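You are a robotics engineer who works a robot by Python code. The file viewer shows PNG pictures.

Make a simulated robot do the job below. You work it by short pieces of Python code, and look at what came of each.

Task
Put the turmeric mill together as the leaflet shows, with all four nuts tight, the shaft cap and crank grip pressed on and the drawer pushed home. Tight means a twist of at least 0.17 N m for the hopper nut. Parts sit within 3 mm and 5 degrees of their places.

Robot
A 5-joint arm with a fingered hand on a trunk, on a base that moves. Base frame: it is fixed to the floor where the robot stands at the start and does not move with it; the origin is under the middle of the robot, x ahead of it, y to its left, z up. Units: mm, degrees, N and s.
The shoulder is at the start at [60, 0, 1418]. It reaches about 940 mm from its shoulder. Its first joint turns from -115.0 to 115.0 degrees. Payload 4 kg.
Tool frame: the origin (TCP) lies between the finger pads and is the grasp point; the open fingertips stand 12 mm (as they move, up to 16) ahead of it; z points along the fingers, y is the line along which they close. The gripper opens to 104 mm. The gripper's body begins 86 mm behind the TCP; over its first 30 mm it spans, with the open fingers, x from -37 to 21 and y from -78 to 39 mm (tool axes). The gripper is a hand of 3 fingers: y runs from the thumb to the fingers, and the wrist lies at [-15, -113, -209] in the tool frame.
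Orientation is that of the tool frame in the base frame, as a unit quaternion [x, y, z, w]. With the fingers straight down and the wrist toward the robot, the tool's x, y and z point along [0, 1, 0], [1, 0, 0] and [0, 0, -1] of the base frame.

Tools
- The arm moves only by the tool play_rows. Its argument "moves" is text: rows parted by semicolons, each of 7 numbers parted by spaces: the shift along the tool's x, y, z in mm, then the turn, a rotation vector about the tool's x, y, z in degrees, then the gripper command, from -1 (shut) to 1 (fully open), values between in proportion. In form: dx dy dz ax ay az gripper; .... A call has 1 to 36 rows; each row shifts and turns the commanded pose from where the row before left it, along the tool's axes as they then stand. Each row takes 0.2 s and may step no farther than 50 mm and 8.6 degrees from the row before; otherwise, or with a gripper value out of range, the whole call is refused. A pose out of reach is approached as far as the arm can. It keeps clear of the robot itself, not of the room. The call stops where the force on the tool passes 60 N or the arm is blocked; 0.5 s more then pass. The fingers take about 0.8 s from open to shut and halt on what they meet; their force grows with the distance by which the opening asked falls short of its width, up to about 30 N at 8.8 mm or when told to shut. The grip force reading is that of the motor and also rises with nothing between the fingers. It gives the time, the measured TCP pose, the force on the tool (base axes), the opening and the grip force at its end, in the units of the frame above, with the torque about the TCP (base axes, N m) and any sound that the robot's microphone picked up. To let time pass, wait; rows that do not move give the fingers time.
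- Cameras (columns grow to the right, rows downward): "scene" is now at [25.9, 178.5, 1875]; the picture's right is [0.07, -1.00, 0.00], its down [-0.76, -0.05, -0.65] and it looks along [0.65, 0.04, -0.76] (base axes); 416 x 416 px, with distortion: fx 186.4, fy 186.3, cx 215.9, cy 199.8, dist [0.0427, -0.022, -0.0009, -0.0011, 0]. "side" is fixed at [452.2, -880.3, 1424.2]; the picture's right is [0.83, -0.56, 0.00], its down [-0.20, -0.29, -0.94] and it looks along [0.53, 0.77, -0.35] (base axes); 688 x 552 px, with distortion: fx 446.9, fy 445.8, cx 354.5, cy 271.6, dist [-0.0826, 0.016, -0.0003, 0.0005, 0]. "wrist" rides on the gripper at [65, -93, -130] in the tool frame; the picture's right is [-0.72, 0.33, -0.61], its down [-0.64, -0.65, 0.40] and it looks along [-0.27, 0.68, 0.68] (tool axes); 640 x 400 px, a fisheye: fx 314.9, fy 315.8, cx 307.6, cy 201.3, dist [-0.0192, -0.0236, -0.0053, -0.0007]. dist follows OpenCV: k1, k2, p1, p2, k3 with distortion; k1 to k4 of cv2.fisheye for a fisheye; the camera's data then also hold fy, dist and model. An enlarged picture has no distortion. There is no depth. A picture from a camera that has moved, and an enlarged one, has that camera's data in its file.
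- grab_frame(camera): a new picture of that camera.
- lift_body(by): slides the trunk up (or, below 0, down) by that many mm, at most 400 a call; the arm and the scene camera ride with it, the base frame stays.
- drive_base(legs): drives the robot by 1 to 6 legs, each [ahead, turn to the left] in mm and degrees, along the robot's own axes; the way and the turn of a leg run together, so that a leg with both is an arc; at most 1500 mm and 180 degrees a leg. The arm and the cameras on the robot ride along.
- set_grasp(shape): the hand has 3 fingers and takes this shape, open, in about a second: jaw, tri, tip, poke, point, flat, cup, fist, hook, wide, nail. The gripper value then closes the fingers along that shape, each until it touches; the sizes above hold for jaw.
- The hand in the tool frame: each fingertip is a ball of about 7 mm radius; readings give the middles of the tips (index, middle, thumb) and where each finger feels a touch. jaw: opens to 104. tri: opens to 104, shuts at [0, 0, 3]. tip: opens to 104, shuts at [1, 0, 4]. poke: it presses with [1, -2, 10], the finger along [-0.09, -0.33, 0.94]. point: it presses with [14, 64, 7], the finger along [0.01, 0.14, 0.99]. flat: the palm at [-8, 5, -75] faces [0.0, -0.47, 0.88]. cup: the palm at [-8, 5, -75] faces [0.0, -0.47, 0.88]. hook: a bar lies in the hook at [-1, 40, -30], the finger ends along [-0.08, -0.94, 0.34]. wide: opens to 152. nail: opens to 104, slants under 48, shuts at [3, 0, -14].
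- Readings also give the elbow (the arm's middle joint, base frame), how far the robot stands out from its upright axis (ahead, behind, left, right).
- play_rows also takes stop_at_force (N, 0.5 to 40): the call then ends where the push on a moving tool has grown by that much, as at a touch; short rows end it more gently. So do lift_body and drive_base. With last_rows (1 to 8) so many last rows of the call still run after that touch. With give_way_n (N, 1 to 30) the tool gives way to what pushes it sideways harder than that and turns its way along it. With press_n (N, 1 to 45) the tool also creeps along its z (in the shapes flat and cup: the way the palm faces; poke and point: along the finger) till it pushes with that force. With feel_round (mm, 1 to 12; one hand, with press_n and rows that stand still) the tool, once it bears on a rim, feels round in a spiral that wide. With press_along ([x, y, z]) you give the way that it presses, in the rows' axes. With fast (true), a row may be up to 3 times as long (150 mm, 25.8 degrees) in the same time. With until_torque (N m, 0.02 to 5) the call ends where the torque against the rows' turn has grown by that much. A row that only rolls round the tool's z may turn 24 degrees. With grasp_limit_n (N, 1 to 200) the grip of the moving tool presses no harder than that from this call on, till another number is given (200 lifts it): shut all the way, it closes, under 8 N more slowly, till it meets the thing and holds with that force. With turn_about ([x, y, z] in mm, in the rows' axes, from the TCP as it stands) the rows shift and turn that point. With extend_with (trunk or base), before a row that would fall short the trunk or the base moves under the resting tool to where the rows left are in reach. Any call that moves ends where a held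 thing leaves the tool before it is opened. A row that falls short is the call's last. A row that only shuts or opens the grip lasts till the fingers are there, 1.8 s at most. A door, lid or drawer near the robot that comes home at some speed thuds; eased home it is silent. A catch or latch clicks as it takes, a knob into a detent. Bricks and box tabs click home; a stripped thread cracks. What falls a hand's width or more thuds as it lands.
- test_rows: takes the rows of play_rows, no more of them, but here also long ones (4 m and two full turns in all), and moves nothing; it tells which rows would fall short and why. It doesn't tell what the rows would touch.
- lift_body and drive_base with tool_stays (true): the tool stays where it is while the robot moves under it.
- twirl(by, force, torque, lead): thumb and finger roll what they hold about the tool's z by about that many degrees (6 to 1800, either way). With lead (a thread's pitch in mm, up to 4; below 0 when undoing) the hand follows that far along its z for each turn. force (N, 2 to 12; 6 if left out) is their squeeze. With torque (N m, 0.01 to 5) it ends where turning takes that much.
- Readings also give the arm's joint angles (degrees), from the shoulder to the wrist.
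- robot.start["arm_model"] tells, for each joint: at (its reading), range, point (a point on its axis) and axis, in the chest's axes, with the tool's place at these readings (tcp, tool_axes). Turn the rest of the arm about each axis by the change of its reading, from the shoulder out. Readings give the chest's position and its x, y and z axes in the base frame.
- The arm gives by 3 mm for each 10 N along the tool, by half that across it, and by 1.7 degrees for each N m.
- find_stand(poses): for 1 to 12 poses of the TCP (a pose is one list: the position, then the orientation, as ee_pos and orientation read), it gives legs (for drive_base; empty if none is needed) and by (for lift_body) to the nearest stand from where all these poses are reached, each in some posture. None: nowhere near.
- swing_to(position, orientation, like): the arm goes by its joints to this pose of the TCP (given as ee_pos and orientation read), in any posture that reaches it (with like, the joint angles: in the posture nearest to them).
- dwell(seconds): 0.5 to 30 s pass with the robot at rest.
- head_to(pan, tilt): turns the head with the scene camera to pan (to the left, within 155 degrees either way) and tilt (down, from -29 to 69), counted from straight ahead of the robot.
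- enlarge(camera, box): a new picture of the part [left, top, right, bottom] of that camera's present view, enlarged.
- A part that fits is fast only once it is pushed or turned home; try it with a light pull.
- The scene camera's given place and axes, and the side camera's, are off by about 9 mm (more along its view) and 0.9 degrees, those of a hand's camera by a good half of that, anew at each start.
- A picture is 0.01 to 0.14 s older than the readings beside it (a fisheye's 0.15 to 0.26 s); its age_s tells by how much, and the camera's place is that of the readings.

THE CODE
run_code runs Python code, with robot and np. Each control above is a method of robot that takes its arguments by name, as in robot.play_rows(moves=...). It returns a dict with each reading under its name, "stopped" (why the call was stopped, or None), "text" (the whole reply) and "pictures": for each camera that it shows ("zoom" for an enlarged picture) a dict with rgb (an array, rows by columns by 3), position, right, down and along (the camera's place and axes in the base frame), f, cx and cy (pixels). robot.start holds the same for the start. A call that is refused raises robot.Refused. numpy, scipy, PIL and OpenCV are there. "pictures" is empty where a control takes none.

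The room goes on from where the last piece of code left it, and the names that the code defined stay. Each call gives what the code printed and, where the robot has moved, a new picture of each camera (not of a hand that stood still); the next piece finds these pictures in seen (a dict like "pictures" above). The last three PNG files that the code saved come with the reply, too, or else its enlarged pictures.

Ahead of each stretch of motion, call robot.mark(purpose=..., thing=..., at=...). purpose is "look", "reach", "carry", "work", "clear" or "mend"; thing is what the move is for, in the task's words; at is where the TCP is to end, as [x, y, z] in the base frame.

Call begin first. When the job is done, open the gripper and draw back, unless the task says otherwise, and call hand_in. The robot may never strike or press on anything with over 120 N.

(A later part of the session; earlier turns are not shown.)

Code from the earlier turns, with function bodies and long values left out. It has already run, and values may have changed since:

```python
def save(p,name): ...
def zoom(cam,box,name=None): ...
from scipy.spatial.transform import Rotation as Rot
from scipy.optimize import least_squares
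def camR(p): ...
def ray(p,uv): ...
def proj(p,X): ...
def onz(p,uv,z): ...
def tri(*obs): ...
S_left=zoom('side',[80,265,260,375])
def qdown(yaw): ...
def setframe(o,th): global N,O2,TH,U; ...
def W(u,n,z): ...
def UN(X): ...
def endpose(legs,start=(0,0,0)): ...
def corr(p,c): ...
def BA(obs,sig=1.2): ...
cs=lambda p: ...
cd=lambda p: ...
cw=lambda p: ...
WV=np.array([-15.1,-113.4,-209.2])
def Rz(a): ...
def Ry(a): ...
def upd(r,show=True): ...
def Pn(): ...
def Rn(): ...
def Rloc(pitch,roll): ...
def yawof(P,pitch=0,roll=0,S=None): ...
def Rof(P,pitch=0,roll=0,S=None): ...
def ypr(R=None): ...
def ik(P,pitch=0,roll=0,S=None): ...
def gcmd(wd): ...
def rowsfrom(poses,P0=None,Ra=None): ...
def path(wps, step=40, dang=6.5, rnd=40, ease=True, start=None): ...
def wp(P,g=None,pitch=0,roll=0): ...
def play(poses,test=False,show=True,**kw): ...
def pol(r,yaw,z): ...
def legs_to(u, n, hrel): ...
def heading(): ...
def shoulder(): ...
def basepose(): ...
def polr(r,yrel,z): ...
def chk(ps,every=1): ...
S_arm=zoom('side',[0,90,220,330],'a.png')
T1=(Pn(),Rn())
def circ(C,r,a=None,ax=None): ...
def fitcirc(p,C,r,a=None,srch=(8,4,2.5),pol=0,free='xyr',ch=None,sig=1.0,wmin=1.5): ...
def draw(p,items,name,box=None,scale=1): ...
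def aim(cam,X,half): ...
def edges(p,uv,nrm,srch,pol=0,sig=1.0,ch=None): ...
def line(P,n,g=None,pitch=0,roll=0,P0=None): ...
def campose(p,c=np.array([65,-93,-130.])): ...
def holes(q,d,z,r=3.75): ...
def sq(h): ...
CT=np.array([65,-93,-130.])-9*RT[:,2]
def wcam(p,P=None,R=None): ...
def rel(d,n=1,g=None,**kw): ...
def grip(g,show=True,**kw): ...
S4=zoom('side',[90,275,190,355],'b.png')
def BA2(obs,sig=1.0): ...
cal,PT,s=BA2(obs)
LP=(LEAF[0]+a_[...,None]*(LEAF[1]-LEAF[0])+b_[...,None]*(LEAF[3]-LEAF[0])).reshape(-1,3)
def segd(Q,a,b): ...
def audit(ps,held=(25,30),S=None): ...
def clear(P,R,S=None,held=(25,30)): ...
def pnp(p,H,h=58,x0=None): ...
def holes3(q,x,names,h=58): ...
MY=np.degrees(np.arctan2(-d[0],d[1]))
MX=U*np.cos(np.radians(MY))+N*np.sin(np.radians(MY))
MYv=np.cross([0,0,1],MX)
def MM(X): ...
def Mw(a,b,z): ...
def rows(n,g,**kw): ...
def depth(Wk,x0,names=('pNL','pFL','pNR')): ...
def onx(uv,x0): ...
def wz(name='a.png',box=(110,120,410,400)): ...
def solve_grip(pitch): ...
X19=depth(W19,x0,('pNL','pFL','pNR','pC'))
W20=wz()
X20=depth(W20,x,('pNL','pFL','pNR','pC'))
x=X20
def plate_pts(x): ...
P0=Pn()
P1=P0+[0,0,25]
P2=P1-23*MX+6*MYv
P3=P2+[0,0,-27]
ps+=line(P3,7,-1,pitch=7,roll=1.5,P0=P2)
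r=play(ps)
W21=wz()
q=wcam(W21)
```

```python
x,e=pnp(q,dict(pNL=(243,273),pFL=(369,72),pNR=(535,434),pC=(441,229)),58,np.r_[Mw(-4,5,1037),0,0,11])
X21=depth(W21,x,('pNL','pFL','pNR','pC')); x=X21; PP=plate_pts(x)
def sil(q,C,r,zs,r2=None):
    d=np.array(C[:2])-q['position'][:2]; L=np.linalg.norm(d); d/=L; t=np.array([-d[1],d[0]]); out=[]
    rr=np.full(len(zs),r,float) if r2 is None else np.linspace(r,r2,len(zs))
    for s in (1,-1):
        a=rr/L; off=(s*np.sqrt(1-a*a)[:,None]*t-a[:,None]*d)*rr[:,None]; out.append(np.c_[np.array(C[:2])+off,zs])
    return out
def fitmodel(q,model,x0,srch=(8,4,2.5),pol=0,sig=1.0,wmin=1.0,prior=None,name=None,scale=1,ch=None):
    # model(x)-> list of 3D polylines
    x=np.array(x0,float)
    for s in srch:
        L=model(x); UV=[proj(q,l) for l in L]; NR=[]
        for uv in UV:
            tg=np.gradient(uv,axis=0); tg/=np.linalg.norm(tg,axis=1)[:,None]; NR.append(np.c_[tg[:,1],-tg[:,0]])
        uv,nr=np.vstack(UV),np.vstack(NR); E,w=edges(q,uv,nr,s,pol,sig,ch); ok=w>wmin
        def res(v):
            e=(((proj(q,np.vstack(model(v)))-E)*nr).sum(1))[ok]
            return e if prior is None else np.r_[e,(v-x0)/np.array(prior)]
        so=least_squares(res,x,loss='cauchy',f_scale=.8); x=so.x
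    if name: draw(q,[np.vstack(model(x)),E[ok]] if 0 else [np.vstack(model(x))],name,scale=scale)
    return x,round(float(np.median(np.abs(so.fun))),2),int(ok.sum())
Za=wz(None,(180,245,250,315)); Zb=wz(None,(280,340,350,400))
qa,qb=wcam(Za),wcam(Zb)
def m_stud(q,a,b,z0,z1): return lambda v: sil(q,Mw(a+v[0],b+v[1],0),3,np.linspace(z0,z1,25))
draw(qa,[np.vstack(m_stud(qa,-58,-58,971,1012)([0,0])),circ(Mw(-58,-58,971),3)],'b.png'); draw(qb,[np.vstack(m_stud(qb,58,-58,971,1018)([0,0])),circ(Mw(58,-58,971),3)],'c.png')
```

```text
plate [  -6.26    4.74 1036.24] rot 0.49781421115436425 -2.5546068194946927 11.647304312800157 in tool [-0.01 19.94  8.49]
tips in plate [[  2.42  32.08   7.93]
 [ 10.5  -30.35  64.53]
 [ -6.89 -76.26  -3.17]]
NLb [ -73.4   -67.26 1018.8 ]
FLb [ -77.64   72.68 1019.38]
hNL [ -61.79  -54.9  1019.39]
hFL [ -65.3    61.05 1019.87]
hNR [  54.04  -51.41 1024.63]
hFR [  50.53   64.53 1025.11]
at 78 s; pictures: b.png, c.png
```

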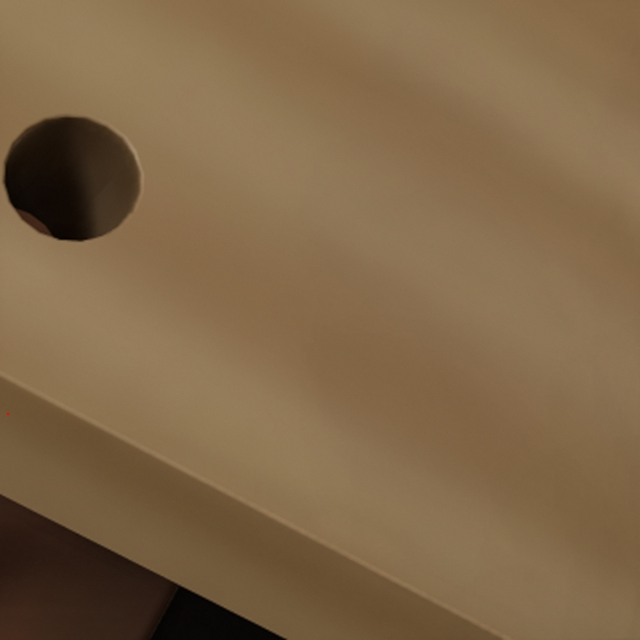

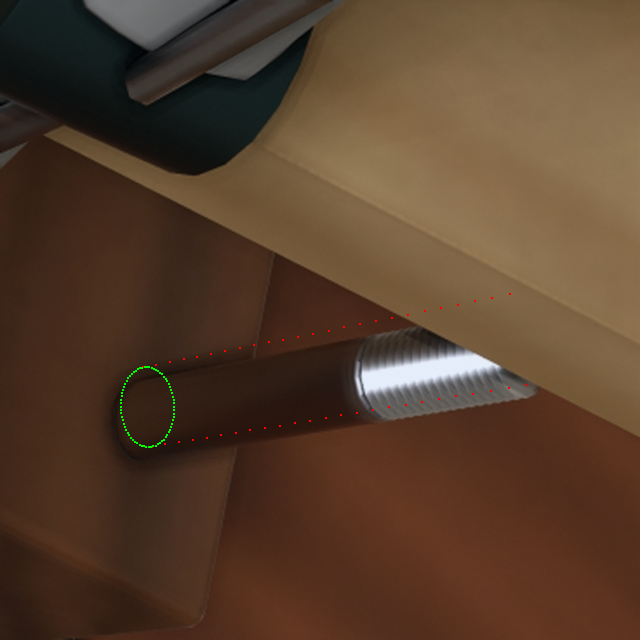

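```python
Za=wz(None,(135,265,205,335)); qa=wcam(Za)
def m1(v): return sil(qa,Mw(-58+v[0],-58+v[1],0),3,np.linspace(975,1008,25))
def m2(v): return sil(qb,Mw(58+v[0],-58+v[1],0),3,np.linspace(975,1012,25))
da=MM(Mw(-58,-58,0))[:2]-MM(qa['position'])[:2]; da/=np.linalg.norm(da); db=MM(Mw(58,-58,0))[:2]-MM(qb['position'])[:2]; db/=np.linalg.norm(db)
ta,tb=np.array([-da[1],da[0]]),np.array([-db[1],db[0]]); print(ta,tb)
va=fitmodel(qa,lambda v:m1(v[0]*ta),[0.],srch=(25,10,4),sig=2,wmin=.2,name='a.png'); vb=fitmodel(qb,lambda v:m2(v[0]*tb),[-.6],srch=(14,8,4),sig=2,wmin=.2,name='b.png'); print(va,vb)
off=np.linalg.solve(np.array([ta,tb]),[va[0][0],vb[0][0]]); print('base offset in this picture',off,'plate rel base',MM(X21[:3])[:2]-off)
```

```text
[-0.96  0.27] [-0.46  0.89]
(array([-0.3]), 0.44, 28) (array([-0.88]), 0.39, 40)
base offset in this picture [ 0.04 -0.97] plate rel base [-6.3   5.71]
at 78 s; pictures: a.png, b.png
```

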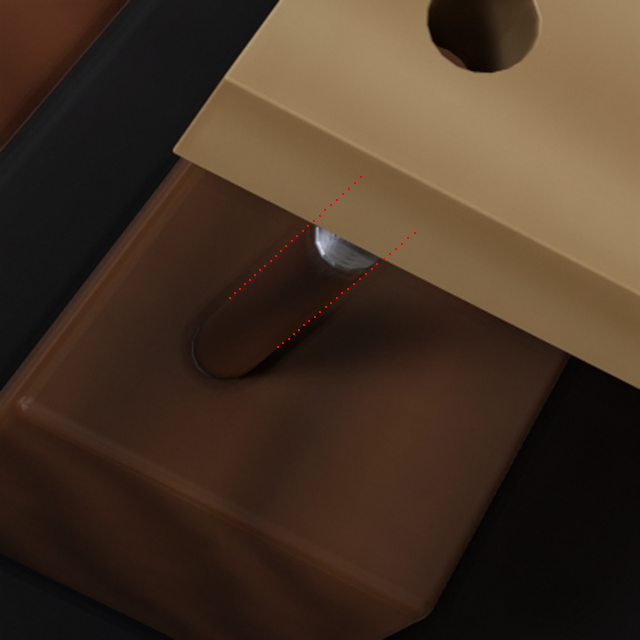

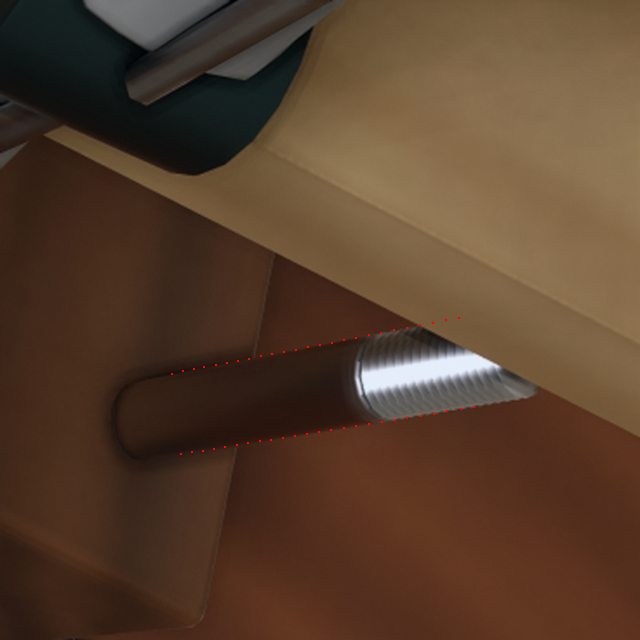

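```python
def held_move(Cw,Rw,Ct,dyaw,pitch):
    # bring the held point Cw to Ct and change the held part's yaw by dyaw, by roll
    ct=Rn().T@(Cw-Pn()); ex=Rn().T@MX; y=ypr()
    def res(v):
        R=Rof(v[:3],pitch,v[3]); e=R@ex
        return np.r_[v[:3]+R@ct-Ct,np.degrees(np.arctan2(e@MYv,e@MX))-dyaw]
    v=least_squares(res,np.r_[Pn(),y[2]]).x; return v[:3],v[3]
def ramp(P,roll,pitch,n,g):
    P0=Pn(); y=ypr(); out=[]
    for k in range(1,n+1):
        f=k/n; Q=P0+(P-P0)*f; out.append((Q,Rof(Q,y[1]+(pitch-y[1])*f,y[2]+(roll-y[2])*f),g))
    return out
Ct=X21[:3]+6.3*MX-5.7*MYv+[0,0,.5]
P,ro=held_move(X21[:3],None,Ct,MY-X21[5],ypr()[1]); print(MM(P),ro)
r=play(ramp(P,ro,ypr()[1],4,-1)); print(r.get('touch'))
def reg_front(names=(None,None)):
    q0=wcam(robot.grab_frame(camera='wrist')['pictures']['wrist']); out=[];T=[]
    for (a,z1),nm in zip(((-58,1008),(58,1012)),names):
        c=proj(q0,Mw(a,-58,995)); cy=min(c[1],364); qq=wcam(wz(nm,(c[0]-35,cy-35,c[0]+35,cy+35)))
        d=np.array([a,-58.])-MM(qq['position'])[:2]; d/=np.linalg.norm(d); t=np.array([-d[1],d[0]])
        v=fitmodel(qq,lambda v:sil(qq,Mw(a+v[0]*t[0],-58+v[0]*t[1],0),3,np.linspace(975,z1,25)),[0.],srch=(28,12,4),sig=2,wmin=.2,name=nm); out.append(v[0][0]);T.append(t); print(v)
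    return np.linalg.solve(np.array(T),out)
W22=wz(); x0=X21.copy(); x0[:3]=Ct; x0[5]=MY; X22=depth(W22,x0,('pNL','pFL','pNR','pC')); PP=plate_pts(X22)
off=reg_front(('b.png','c.png')); print(off,'plate rel base',MM(X22[:3])[:2]-off)
```

```text
[  -1.3   -21.73 1042.81] 3.1626725981506656
t79 P [1184.1  -19.1 1042.8] UN [ 656.89  470.94 1042.8 ] ypr [49.13  6.87  3.  ] F [-0.7  0.4 -2.8] w 91.7 g 11.6 stop None
[[0.9, 47.5, 3.1], None, [0.0, -50.2, 1.5]]
plate [  -1.77   -0.62 1034.08] rot 0.49953564002909945 2.2812303154182723 10.414192086580192 in tool [ 0.43 19.91 11.19]
tips in plate [[  2.41  31.83  10.56]
 [  6.44 -30.25  67.98]
 [ -6.51 -76.55  -0.44]]
NLb [ -71.66  -71.07 1021.95]
FLb [ -72.84   68.91 1023.66]
hNL [ -59.78  -58.96 1021.63]
hFL [ -60.75   57.02 1023.05]
hNR [  56.13  -57.93 1017.13]
hFR [  55.16   58.05 1018.55]
(array([-0.06]), 0.28, 17)
(array([-0.72]), 0.98, 34)
[-0.13 -0.9 ] plate rel base [-1.64  0.28]
at 79 s; pictures: scene, wrist, side, a.png, b.png, c.png
```

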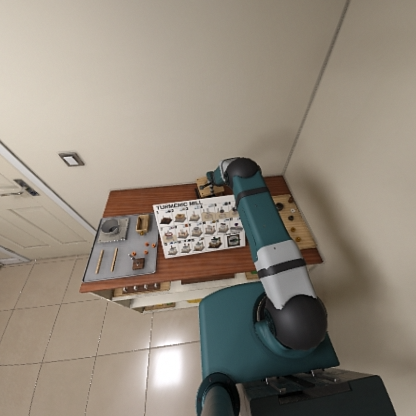

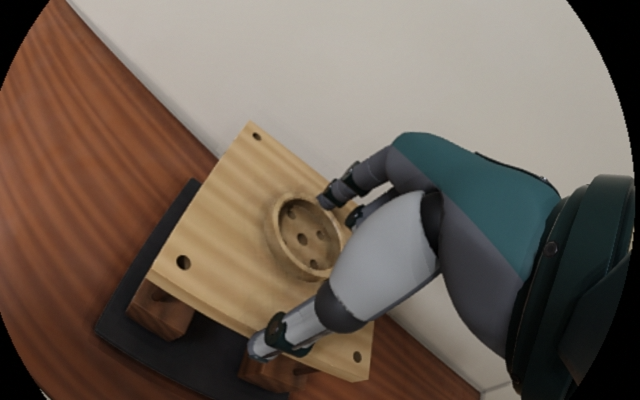

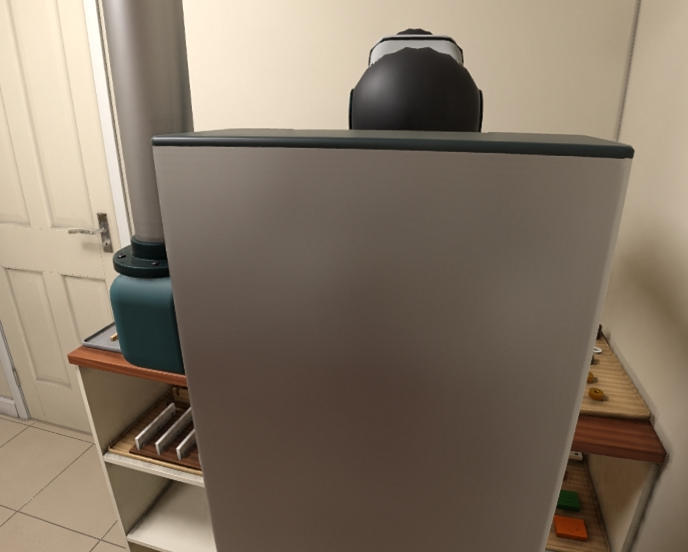

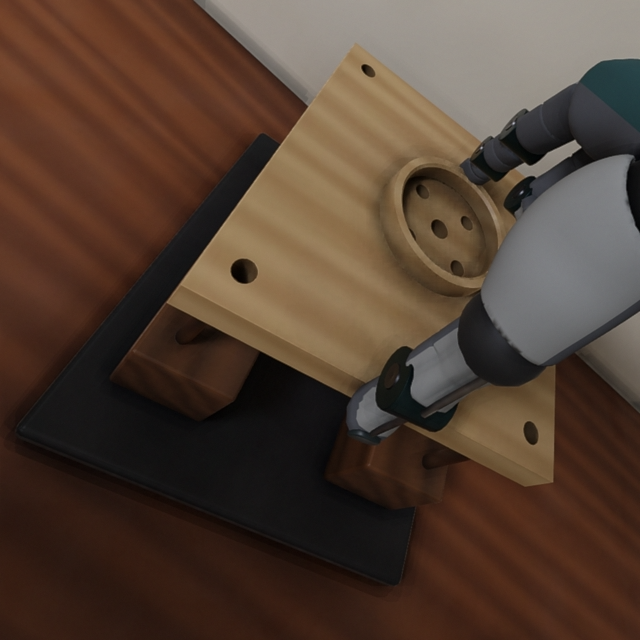

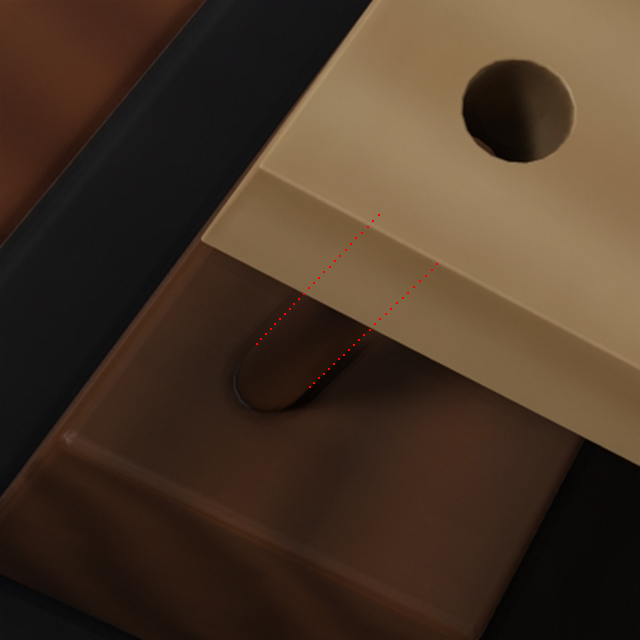

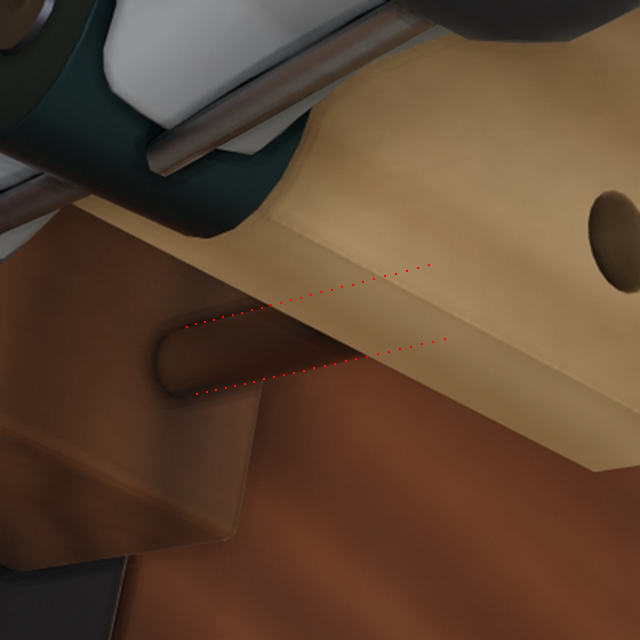

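```python
robot.mark(purpose='carry',thing='deck plate',at=list(Mw(0,-22,995)))
y=ypr(); P1=Pn()+1.7*MX+[0,0,-1]; P2=P1+[0,0,-14]
r=play(line(P1,1,-1,pitch=y[1],roll=y[2]+.3)+line(P2,5,-1,pitch=y[1],roll=y[2]+.3,P0=P1),stop_at_force=6); print(r.get('touch'))
W23=wz(); x0=X22.copy(); x0[:3]+=Pn()-W22['T'][0]
try:
    X23=depth(W23,x0,('pNL','pFL','pNR','pC')); PP=plate_pts(X23)
except Exception as ex: print(ex)
```

```text
t81 P [1186.8  -20.1 1026.6] UN [ 659.42  472.32 1026.6 ] ypr [48.91  7.11  3.53] F [-1.  -0.4 -2.8] w 91.8 g 11.5 stop None
[[1.5, 47.1, 2.9], None, [1.2, -51.5, 1.9]]
plate [   0.31   -0.17 1021.15] rot -0.4425067732617904 -2.8884345503713424 9.901490504637211 in tool [ 1.34 19.74  8.  ]
tips in plate [[  3.81  31.8    7.76]
 [ 13.4  -31.65  62.96]
 [ -6.38 -74.56  -4.2 ]]
NLb [ -68.95  -70.33 1004.54]
FLb [ -68.87   69.66 1002.86]
hNL [ -56.96  -58.33 1004.99]
hFL [ -56.89   57.66 1003.6 ]
hNR [  58.9   -58.33 1010.73]
hFR [  58.97   57.66 1009.34]
at 81 s; pictures: scene, wrist, side, a.png
```

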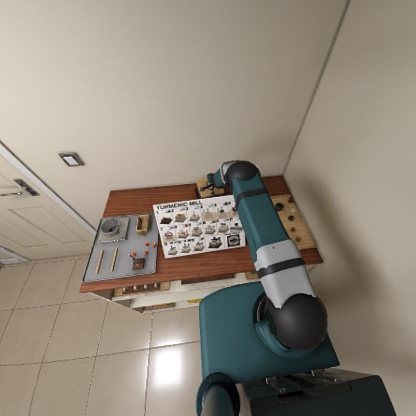

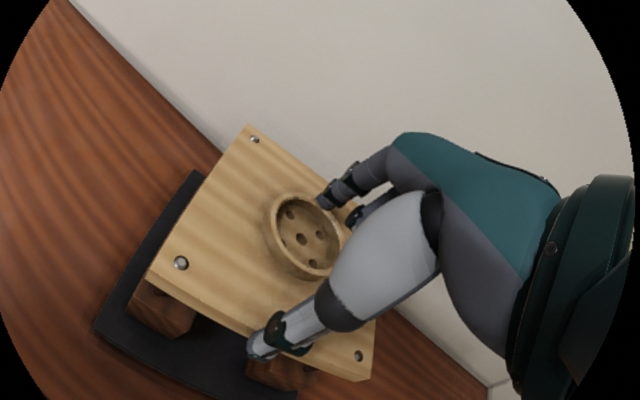

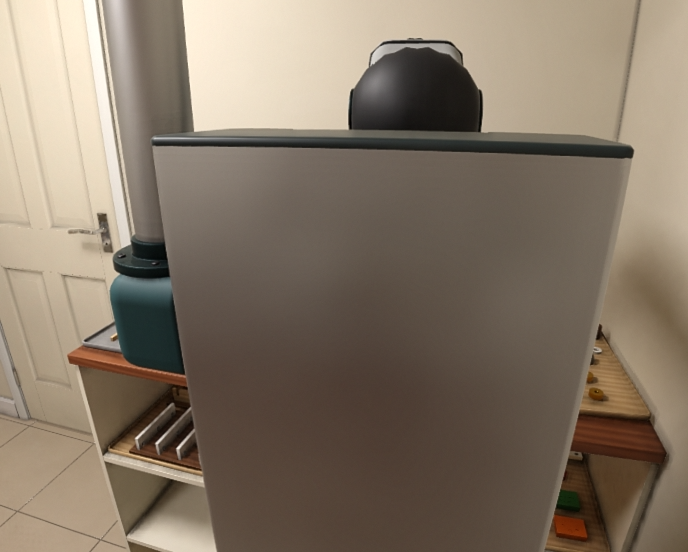

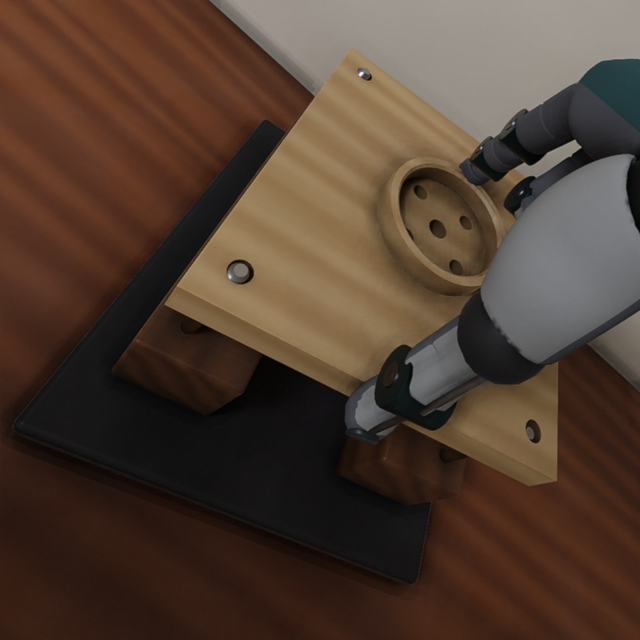

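```python
y=ypr(); ps=line(Pn()+[0,0,-39],10,-1,pitch=y[1],roll=y[2]); audit(ps)
print(clear(ps[-1][0],ps[-1][1]), clear(ps[-1][0],ps[-1][1],shoulder()+[0,0,50]))
if clear(ps[-1][0],ps[-1][1])[0]>3:
    r=play(ps,stop_at_force=7); print(r.get('touch'))
    W24=wz(); zoom('scene',[190,150,260,220],'b.png')
```

```text
rows 10 leaflet gap -1 fore at [659.42 472.32 987.6 ] D 613..625 wall 66
(np.float64(-0.5716939802831504), 'fore') (np.float64(-0.49190423045511267), 'fore')
at 81 s; pictures: none, as the robot has not moved
```

```python
q=cd(S_arm); P,R=T1; w=P+R@WV; el=np.array([417.7,31.2,1598.6]); S_=np.array([159.5,-113.8,1417.3])+60*np.array([.656,-.755,0])
up=np.radians(96.53-12.83-51.7); yaw=np.radians(41.2); e=S_+341.4*np.array([np.cos(up)*np.cos(yaw),np.cos(up)*np.sin(yaw),np.sin(up)]); print(e,el,w)
a=(e-w)/np.linalg.norm(e-w); lat=np.array([-np.sin(yaw),np.cos(yaw),0]); nrm=np.cross(a,lat)
items=[np.array([w,w+a*50,w+a*100,w+a*150]),circ(w,38,ax=(q['right'],q['down']))]
items.append(np.vstack([circ(w+a*s,42,ax=(lat,nrm)) for s in (70,140)]))
items.append(np.array([P+R@CT]))
draw(q,items,'a.png',box=(50,0,450,400),scale=2); print(nrm)
Z=zoom('scene',[195,135,285,225],'b.png')
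P,R=Pn(),Rn(); w=P+R@WV; draw(cs(Z),[np.array([w]),circ(w,38,ax=(Z['right'],Z['down'])),LP[-60:]],'b.png',scale=2)
```

```text
[ 416.7    31.61 1598.21] [ 417.7   31.2 1598.6] [ 489.36   96.37 1255.77]
[-0.72 -0.63 -0.27]
at 81 s; pictures: a.png, b.png
```

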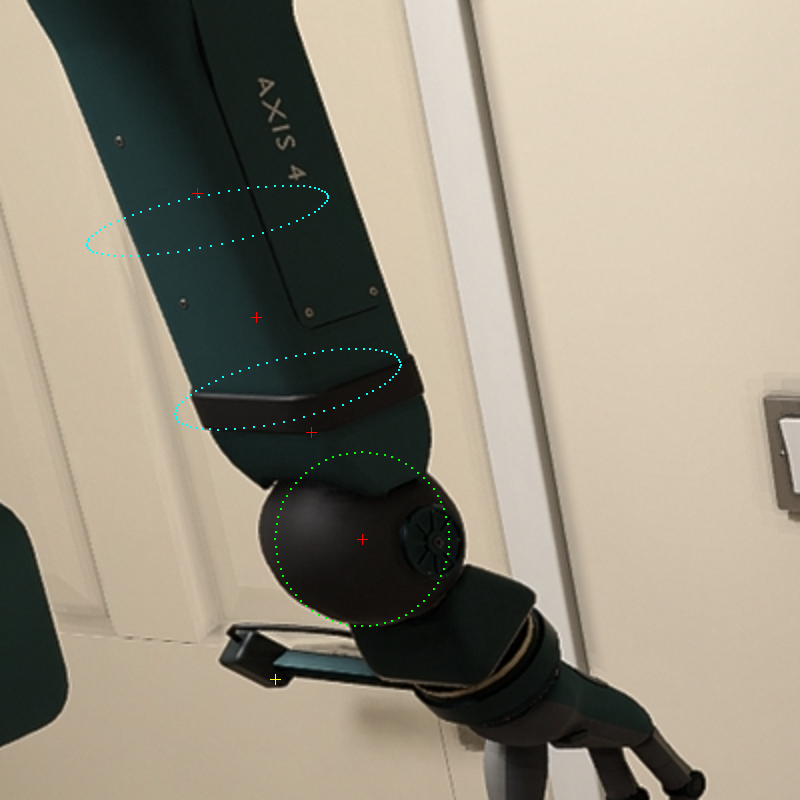

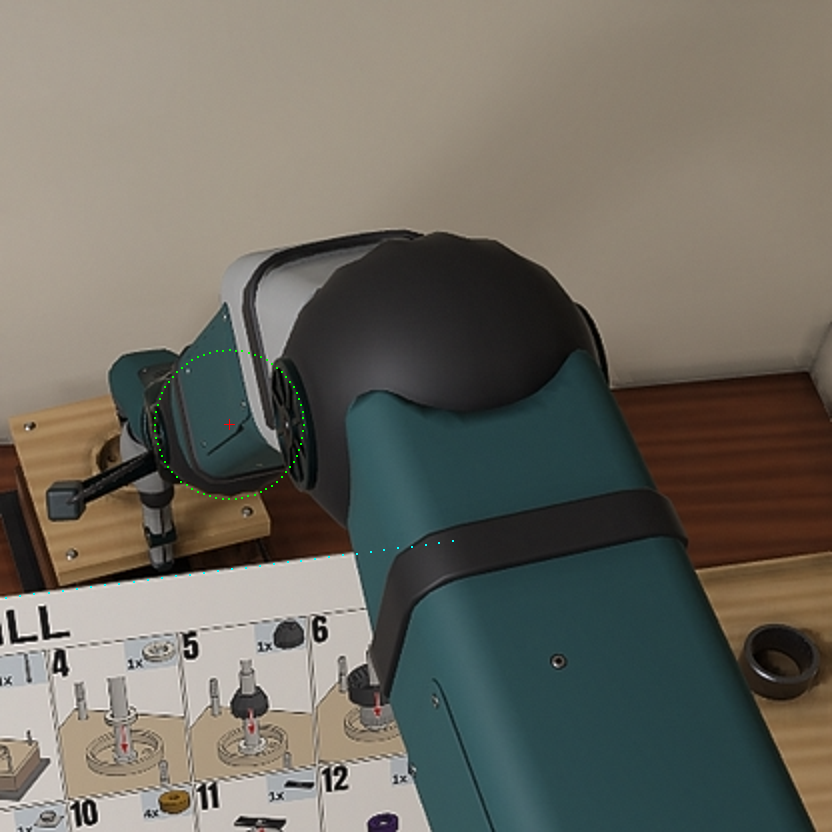

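```python
def clear(P,R,S=None,held=(25,30)):
    S=shoulder() if S is None else S; w=P+R@WV; y=ypr(R); j,D=ik(P,y[1],y[2],S)
    if j is None: return -999,'reach'
    up=np.radians(96.53-12.83-j[1]); e=S+341.4*np.array([np.cos(up)*np.cos(np.radians(y[0])),np.cos(up)*np.sin(np.radians(y[0])),np.sin(up)])
    T=lambda v:P+R@np.array(v,float)
    caps={'wrist':(w,w,43),'fore':(w+(e-w)*.15,e,38),'body':(w,T([-10,-40,-110]),42),'palm':(T([-5,-40,-100]),T([-5,30,-85]),32),'cam':(T([70,-103,-138]),T([20,-80,-150]),18),'thumb':(T([0,-40,-80]),T([0,-45,0]),16),'fing':(T([0,45,-70]),T([0,45,-8]),24)}
    d={k:segd(LP,a,b)-r for k,(a,b,r) in caps.items()}
    Q=LP-P; d['held']=np.hypot(np.maximum(np.hypot(Q[:,0],Q[:,1])-held[1],0),np.maximum(np.maximum(-Q[:,2]-held[0],Q[:,2]-20),0)).min()
    k=min(d,key=d.get); return round(float(d[k]),1),k
audit(ps)
r=play(ps,stop_at_force=7); print(r.get('touch'))
W24=wz(); zoom('scene',[190,150,260,220],'b.png')
```

```text
rows 10 leaflet gap 9 fore at [659.42 472.32 987.6 ] D 613..625 wall 66
t82 P [1182.5  -22.1 1022.9] UN [ 658.1   467.77 1022.9 ] ypr [49.03  6.71  3.68] F [-6.5 -6.2 -0.7] w 90.0 g 12.0 stop stopped in row 3: the force on the tool changed by as much as was asked; the commanded pose now lies on the row's line, as far along as the tool got
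[None, None, [1.1, -45.4, 4.2]]
at 83 s; pictures: scene, wrist, side, a.png, b.png
```

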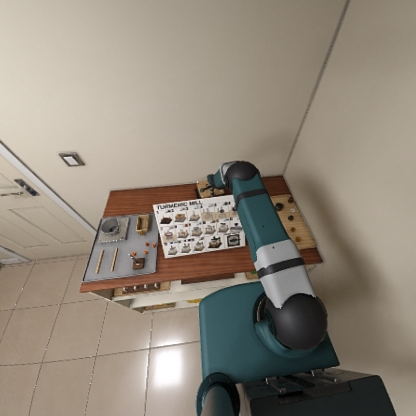

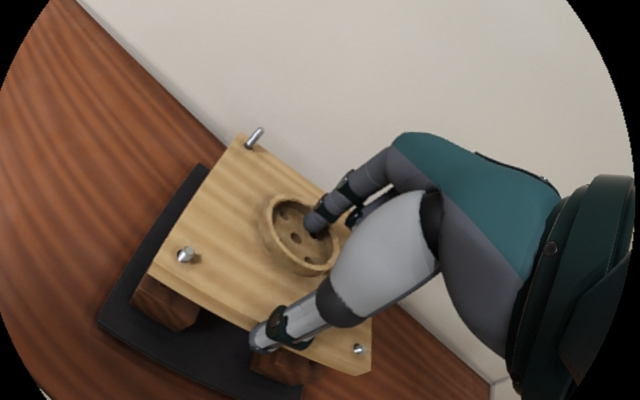

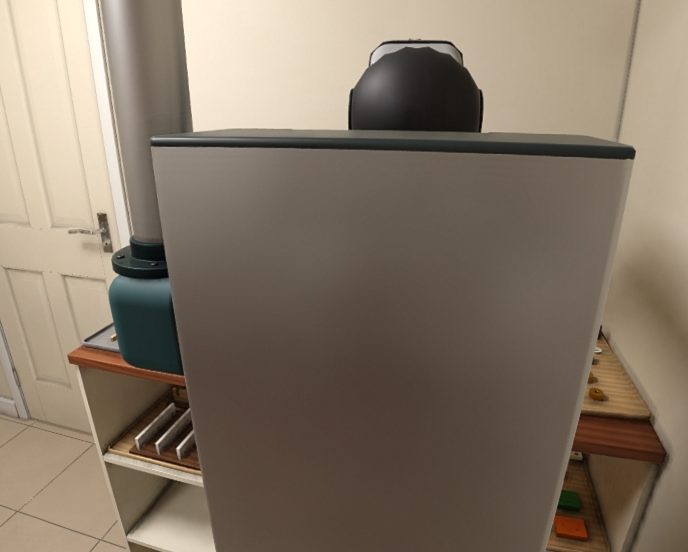

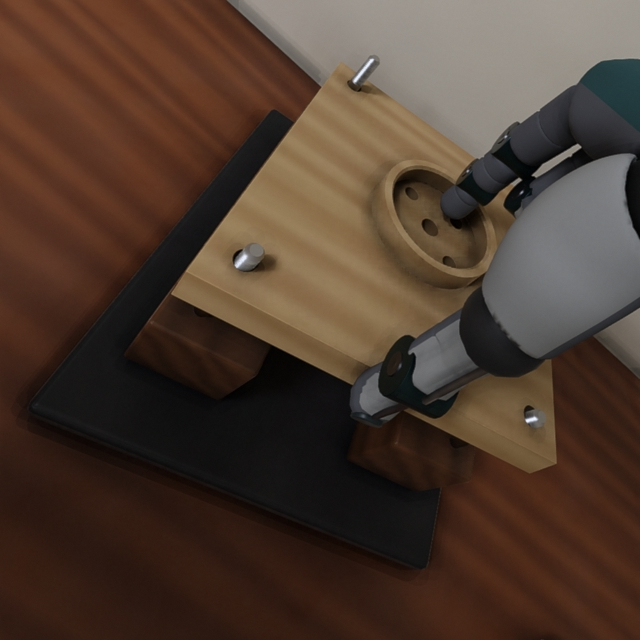

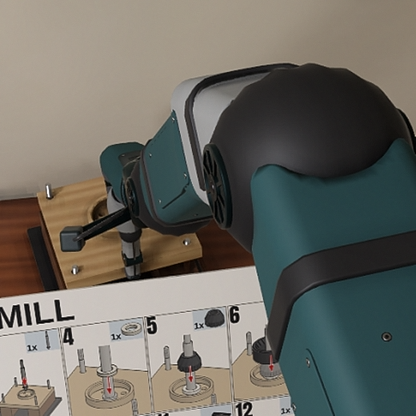

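```python
robot.mark(purpose='clear',thing='deck plate',at=list(Pn()+[0,0,25]))
P0=Pn(); ps=line(P0+[0,0,3]-2*MYv,2,.8,pitch=7,roll=3)+line(P0+[0,0,6]-2*MYv,2,1,pitch=7,roll=3,P0=P0+[0,0,3]-2*MYv)
r=play(ps); print(r['text'][-120:],r.get('touch'))
W25=wz()
```

```text
t85 P [1184.2  -21.7 1030.4] UN [ 658.92  469.31 1030.4 ] ypr [48.89  7.23  3.03] F [-0.3  0.2 -0.2] w 93.1 g 0.0 stop None
.4]
chest axes: [[0.7486, 0.6631, 0.0], [-0.6631, 0.7486, -0.0001], [-0.0001, 0.0001, 1.0]]
head pan, tilt: [-7.9, 52.0] None
at 86 s; pictures: scene, wrist, side, a.png
```

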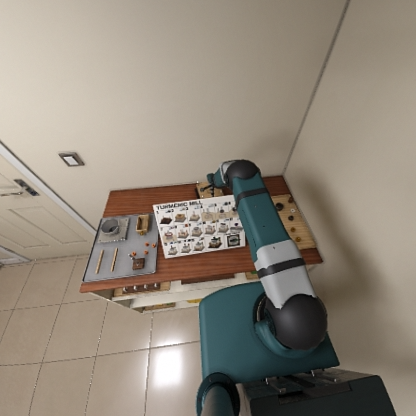

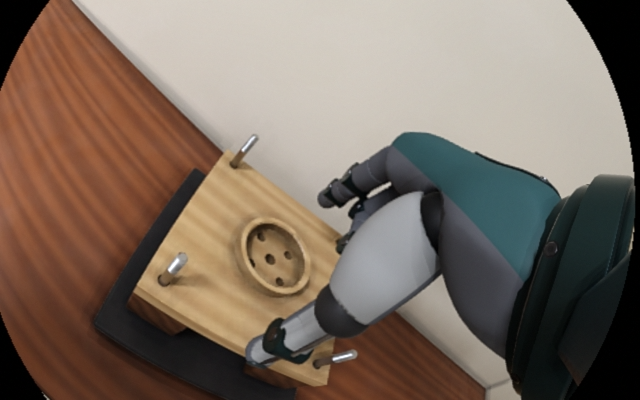

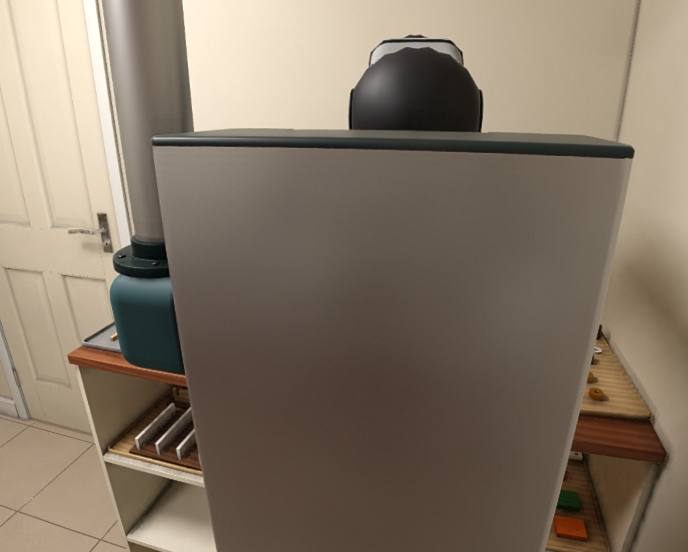

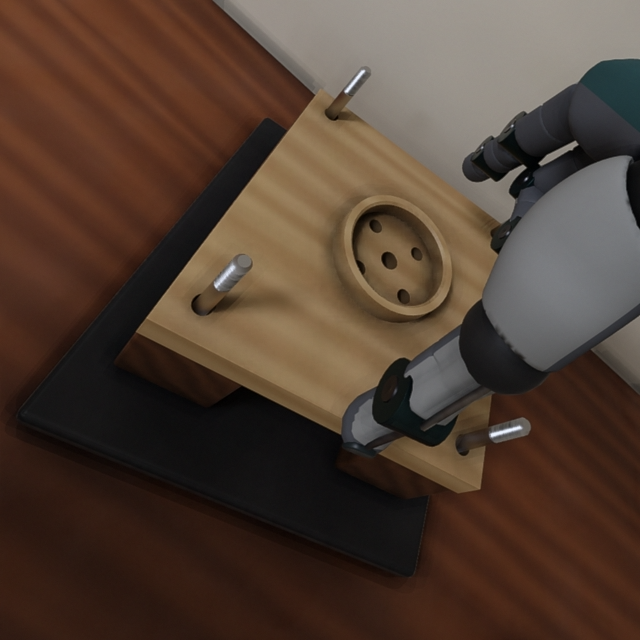

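```python
q0=wcam(robot.grab_frame(camera='wrist')['pictures']['wrist']); tops={}
for n,(a,b),nm in (('FL',(-58,-58),'a.png'),('BL',(-58,58),'b.png'),('FR',(58,-58),'c.png')):
    c=proj(q0,Mw(a,b,1012)); Z=wz(nm,(c[0]-27,c[1]-27,c[0]+27,c[1]+27)); tops[n]=wcam(Z)
    draw(tops[n],[circ(Mw(a,b,1021),2,np.arange(0,360,15))],nm)
```

```text
at 90 s; pictures: a.png, b.png, c.png
```

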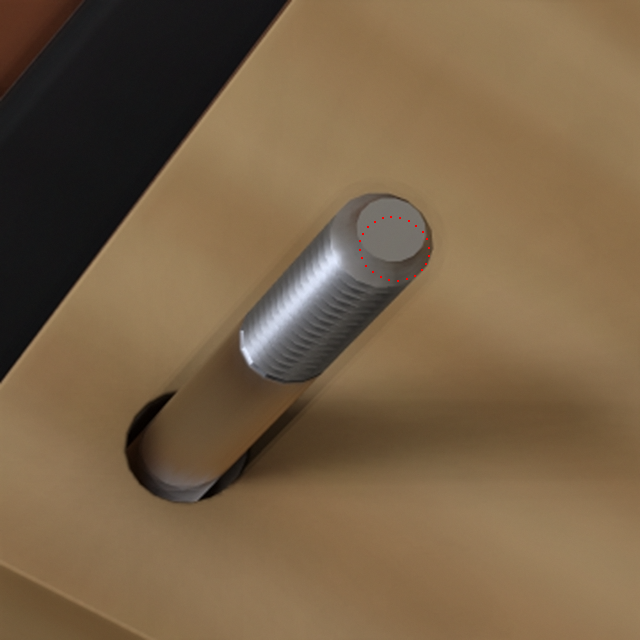

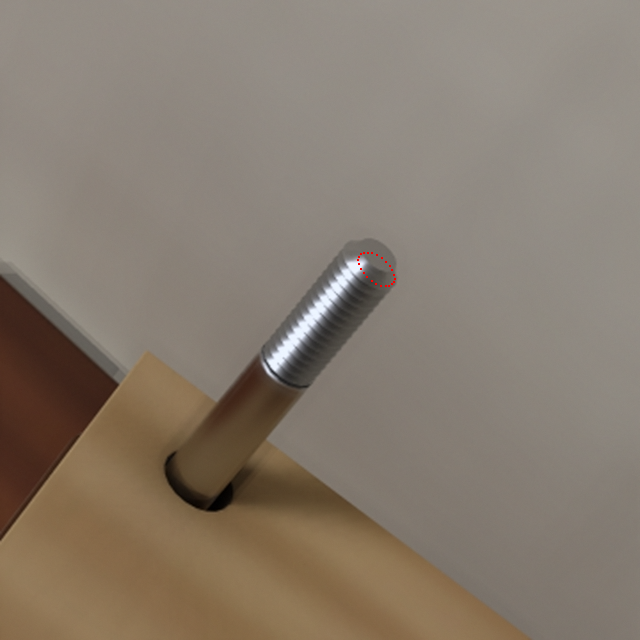

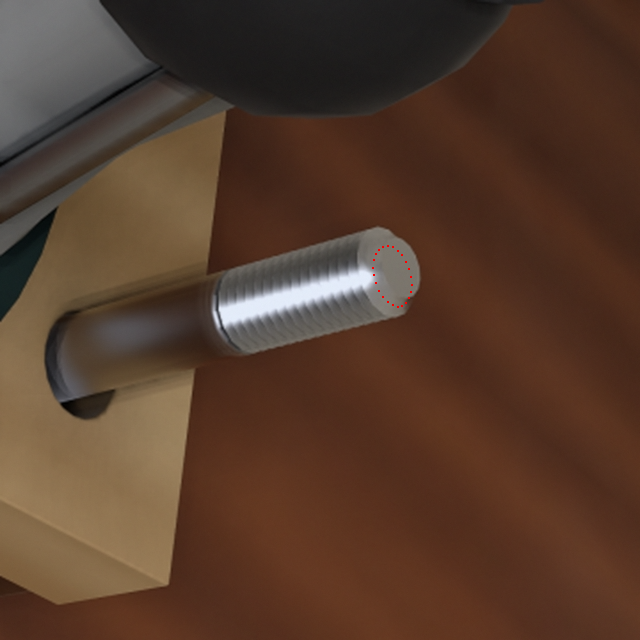

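```python
px=dict(FL=(391,230),BL=(373,257),FR=(399,267)); ab=dict(FL=(-58,-58),BL=(-58,58),FR=(58,-58))
def res(v):
    c,s=np.cos(np.radians(v[3])),np.sin(np.radians(v[3]))
    return np.concatenate([proj(tops[n],Mw(v[0]+c*ab[n][0]-s*ab[n][1],v[1]+s*ab[n][0]+c*ab[n][1],v[2]))-px[n] for n in px])
s=least_squares(res,[0,0,1021,0]); print(s.x,s.fun); v0=s.x
# plate: corners FL-far, FR-near and hole rims
for z in (984,985,986,987): print(z,MM(onz(tops['BL'],(147,352),z)),MM(onz(tops['FR'],(168,583),z)),MM(onz(wcam(W25),(143,321),z)),MM(onz(wcam(W25),(389,260),z)))
print('plate bottom corner',[MM(onz(tops['FR'],(58,603),z)) for z in (971,972)])
q=wcam(W25); print('black',[MM(onz(q,uv,929)) for uv in [(21,413),(413,573),(268,118)]]); print('block',[MM(onz(q,uv,929)) for uv in [(115,365),(207,406),(336,467),(415,499)]])
Zc=wz('a.png',(245,205,335,295))
```

```text
[  -0.83    0.07 1022.27    0.04] [-0.26  2.11  2.94 -2.54 -1.94 -0.68]
984 [-69.74  72.23 984.  ] [ 71.13 -69.92 984.  ] [-71.2  -70.42 984.  ] [  0.33   1.42 984.  ]
985 [-69.75  71.03 985.  ] [ 70.29 -70.3  985.  ] [-71.21 -70.79 985.  ] [ -0.1    0.63 985.  ]
986 [-69.77  69.83 986.  ] [ 69.46 -70.67 986.  ] [-71.21 -71.16 986.  ] [ -0.52  -0.16 986.  ]
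987 [-69.78  68.62 987.  ] [ 68.62 -71.05 987.  ] [-71.22 -71.53 987.  ] [ -0.94  -0.95 987.  ]
plate bottom corner [array([ 70.41, -70.32, 971.  ]), array([ 69.64, -70.66, 972.  ])]
black [array([-84.48, -92.76, 929.  ]), array([ 84.5 , -92.89, 929.  ]), array([-83.79,  85.45, 929.  ])]
block [array([-69.45, -68.47, 929.  ]), array([-31.08, -67.92, 929.  ]), array([ 32.68, -68.28, 929.  ]), array([ 77.71, -66.5 , 929.  ])]
at 92 s; pictures: a.png
```

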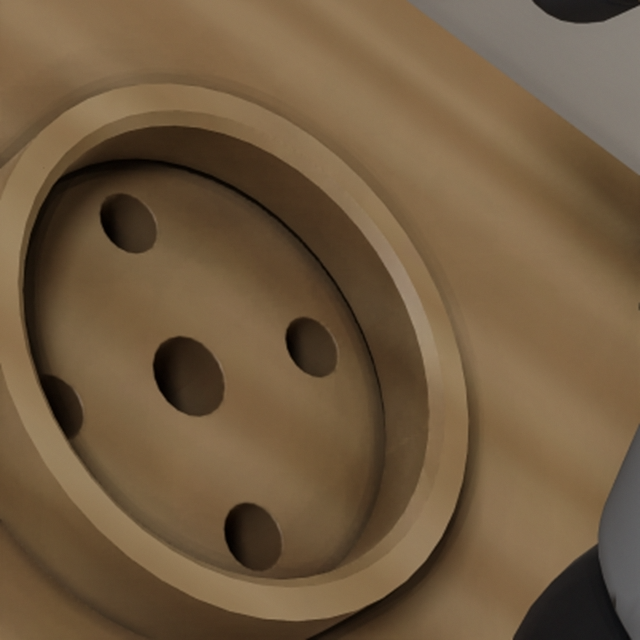

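```python
ZD=985.0; ZS=1021.5; MC=Mw(-0.4,0,ZS)
def hz(p,uv,C):
    # height at which the ray passes the vertical axis C, and the signed sideways distance
    d=ray(p,uv); o=p['position']; t=((C[:2]-o[:2])@d[:2])/(d[:2]@d[:2]); X=o+t*d; n=np.array([-d[1],d[0]])/np.hypot(d[0],d[1]); return round(X[2],1),round(float((X[:2]-C[:2])@n),1)
q=cd(S4); C=PT['shaft']
for n,uv in dict(top=(634,134),topL=(622,142),topR=(647,141),stepL=(628,226),stepR=(666,224),flL=(649,446),flR=(688,443),flB=(650,452)).items(): print(n,hz(q,uv,C))
q=cd(S_left); print('block',[UN(onz(q,uv,941)) for uv in [(363,368),(436,377),(485,339)]],[UN(onz(q,uv,924)) for uv in [(364,391),(437,401)]])
SH=W(258,95,1055)
ps=path([wp(Mw(0,-25,1150),pitch=3,g=.6),wp(W(600,420,1250),g=.3),wp(W(330,170,1250),g=-.1),wp(SH+[0,0,120],g=gcmd(40)),wp(SH+[0,0,30],g=gcmd(36))],rnd=[60,90,90,50],step=45); audit(ps,(14,20))
```

```text
top (np.float64(1055.7), -0.5)
topL (np.float64(1053.5), 3.4)
topR (np.float64(1052.6), -4.1)
stepL (np.float64(1023.9), 5.3)
stepR (np.float64(1022.5), -6.3)
flL (np.float64(942.8), 8.9)
flR (np.float64(941.2), -3.4)
flB (np.float64(940.5), 8.9)
block [array([235.74,  67.97, 941.  ]), array([283.48,  69.69, 941.  ]), array([285.9 , 117.25, 941.  ])] [array([232.45,  69.66, 924.  ]), array([281.1 ,  70.63, 924.  ])]
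rows 20 leaflet gap 49 wrist at [ 659.04  469.07 1054.22] D 488..602 wall 68
at 92 s; pictures: none, as the robot has not moved
```

```python
robot.mark(purpose='reach',thing='shaft',at=list(SH+[0,0,-13]))
r=play(ps); print(r['fingertips'])
Wa=wz('a.png',(200,200,360,360)); q=wcam(Wa)
draw(q,[circ(SH,4),circ(SH-[0,0,32],6),circ(SH-[0,0,112],9)],'a.png')
Ca=aim('scene',SH-[0,0,50],28)
```

```text
t97 P [ 639.6   35.7 1082.3] UN [ 257.94   96.35 1082.3 ] ypr [96.77  0.    0.  ] F [ 0.1 -0.2 -0.1] w 35.5 g 0.0 stop None
[[-0.4, 24.7, 4.1], [-8.0, -3.7, -47.1], [-0.4, -25.7, 3.8]]
at 97 s; pictures: scene, wrist, side, a.png
```

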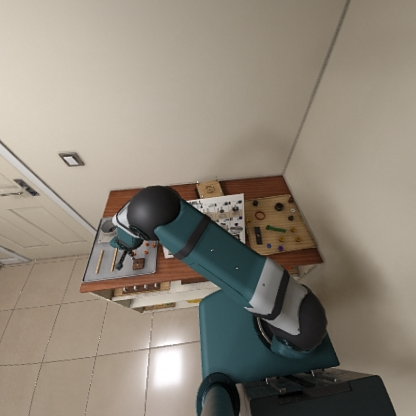

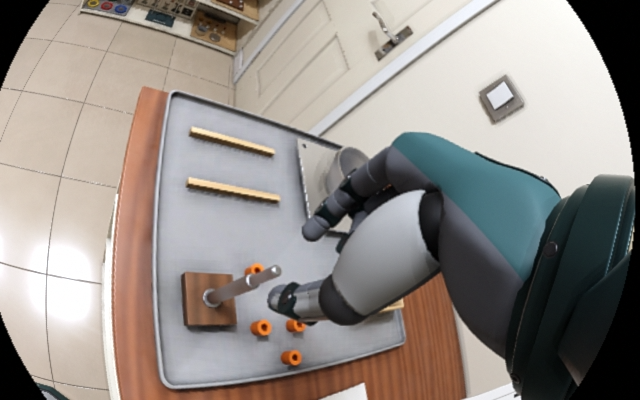

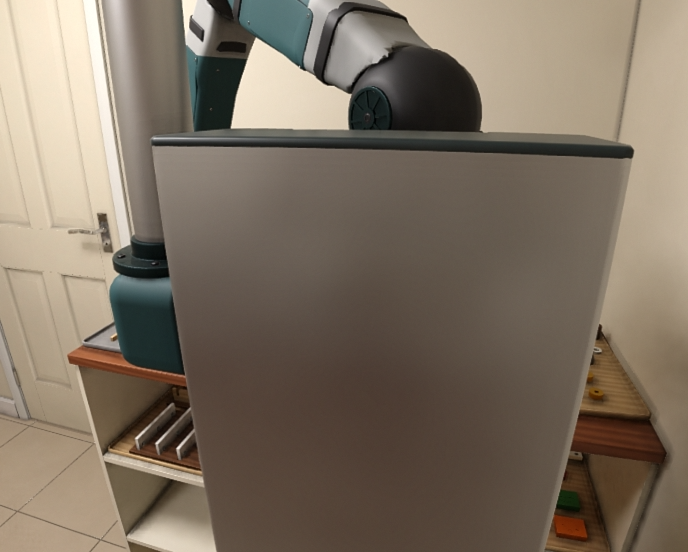

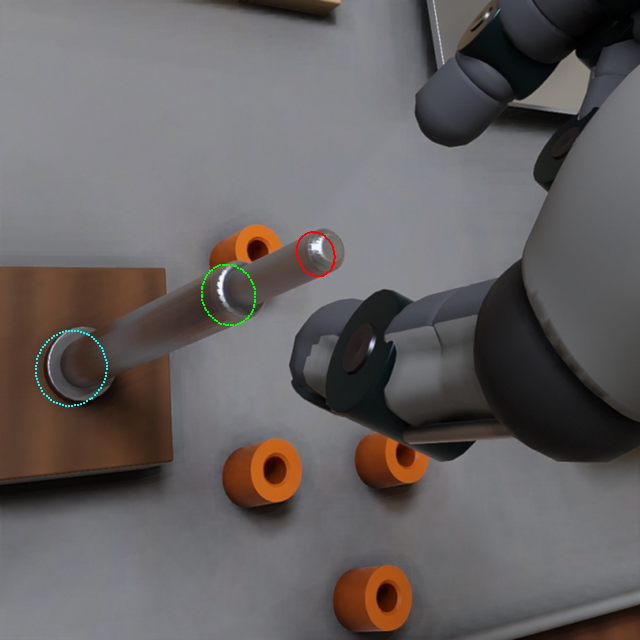

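```python
Zt=wz('a.png',(235,245,295,305)); Zf=wz('b.png',(185,268,245,328))
def cmd_cam(p): 
    # the reported camera place is a second, independent reading of the tool's place
    return p['position']-Rn()@np.array([65,-93,-130.])
print(UN(cmd_cam(Zt)),UN(Pn()))
```

```text
[ 259.83   96.41 1082.  ] [ 257.94   96.35 1082.3 ]
at 97 s; pictures: a.png, b.png
```

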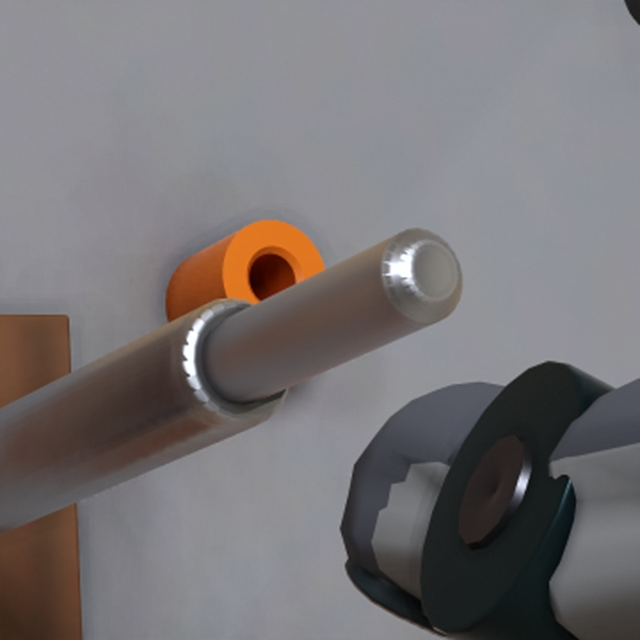

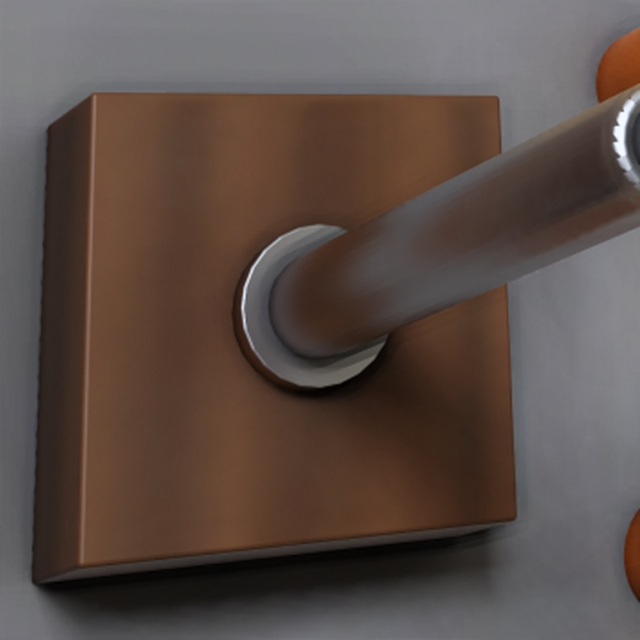

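```python
qt,qf=wcam(Zt),wcam(Zf)
for z in (939,941,943,945):
    c0=onz(qf,(317,306),z); x,e,k=fitcirc(qf,c0,9,a=np.arange(150,390,4),srch=(5,3,2),pol=-1,sig=1.5)
    print(z,UN(x[:3]),round(x[3],2),e,k,'top',hz(qt,(431,270),x[:3]),'step',hz(qt,(240,358),x[:3]))
    print('  block',UN(onz(qf,[(92,94),(499,97),(517,519),(80,566)],z-2.5))[:,:2].ravel())
for n,uv in dict(sp1=(276,470),sp3=(391,598)).items(): print(n,UN(onz(q,uv,940)),UN(PT[n]))
print('sp0',UN(onz(qt,(274,271),940.5)),UN(PT['sp0']))
```

```text
939 [256.46  99.55 939.  ] 9.1 0.22904180493128562 58 top (np.float64(1053.3), 0.1) step (np.float64(1021.2), 0.2)
  block [231.73  74.04 231.47 124.42 281.67 124.65 281.81  74.38]
941 [256.79  98.73 941.  ] 9.03 0.22904140585857607 58 top (np.float64(1054.5), 0.1) step (np.float64(1022.6), 0.2)
  block [232.23  73.41 231.97 123.42 281.81 123.66 281.96  73.74]
943 [257.11  97.91 943.  ] 8.97 0.22904572504112342 58 top (np.float64(1055.7), 0.1) step (np.float64(1024.0), 0.2)
  block [232.73  72.77 232.47 122.43 281.96 122.67 282.1   73.11]
945 [257.44  97.08 945.  ] 8.9 0.229049001833109 58 top (np.float64(1056.9), 0.1) step (np.float64(1025.4), 0.2)
  block [233.23  72.14 232.97 121.44 282.1  121.67 282.24  72.47]
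sp1 [286.91 153.06 940.  ] [288.08 150.12 940.05]
sp3 [323.1  186.66 940.  ] [324.13 182.6  940.16]
sp0 [226.02 152.55 940.5 ] [227.63 149.91 940.94]
at 97 s; pictures: none, as the robot has not moved
```

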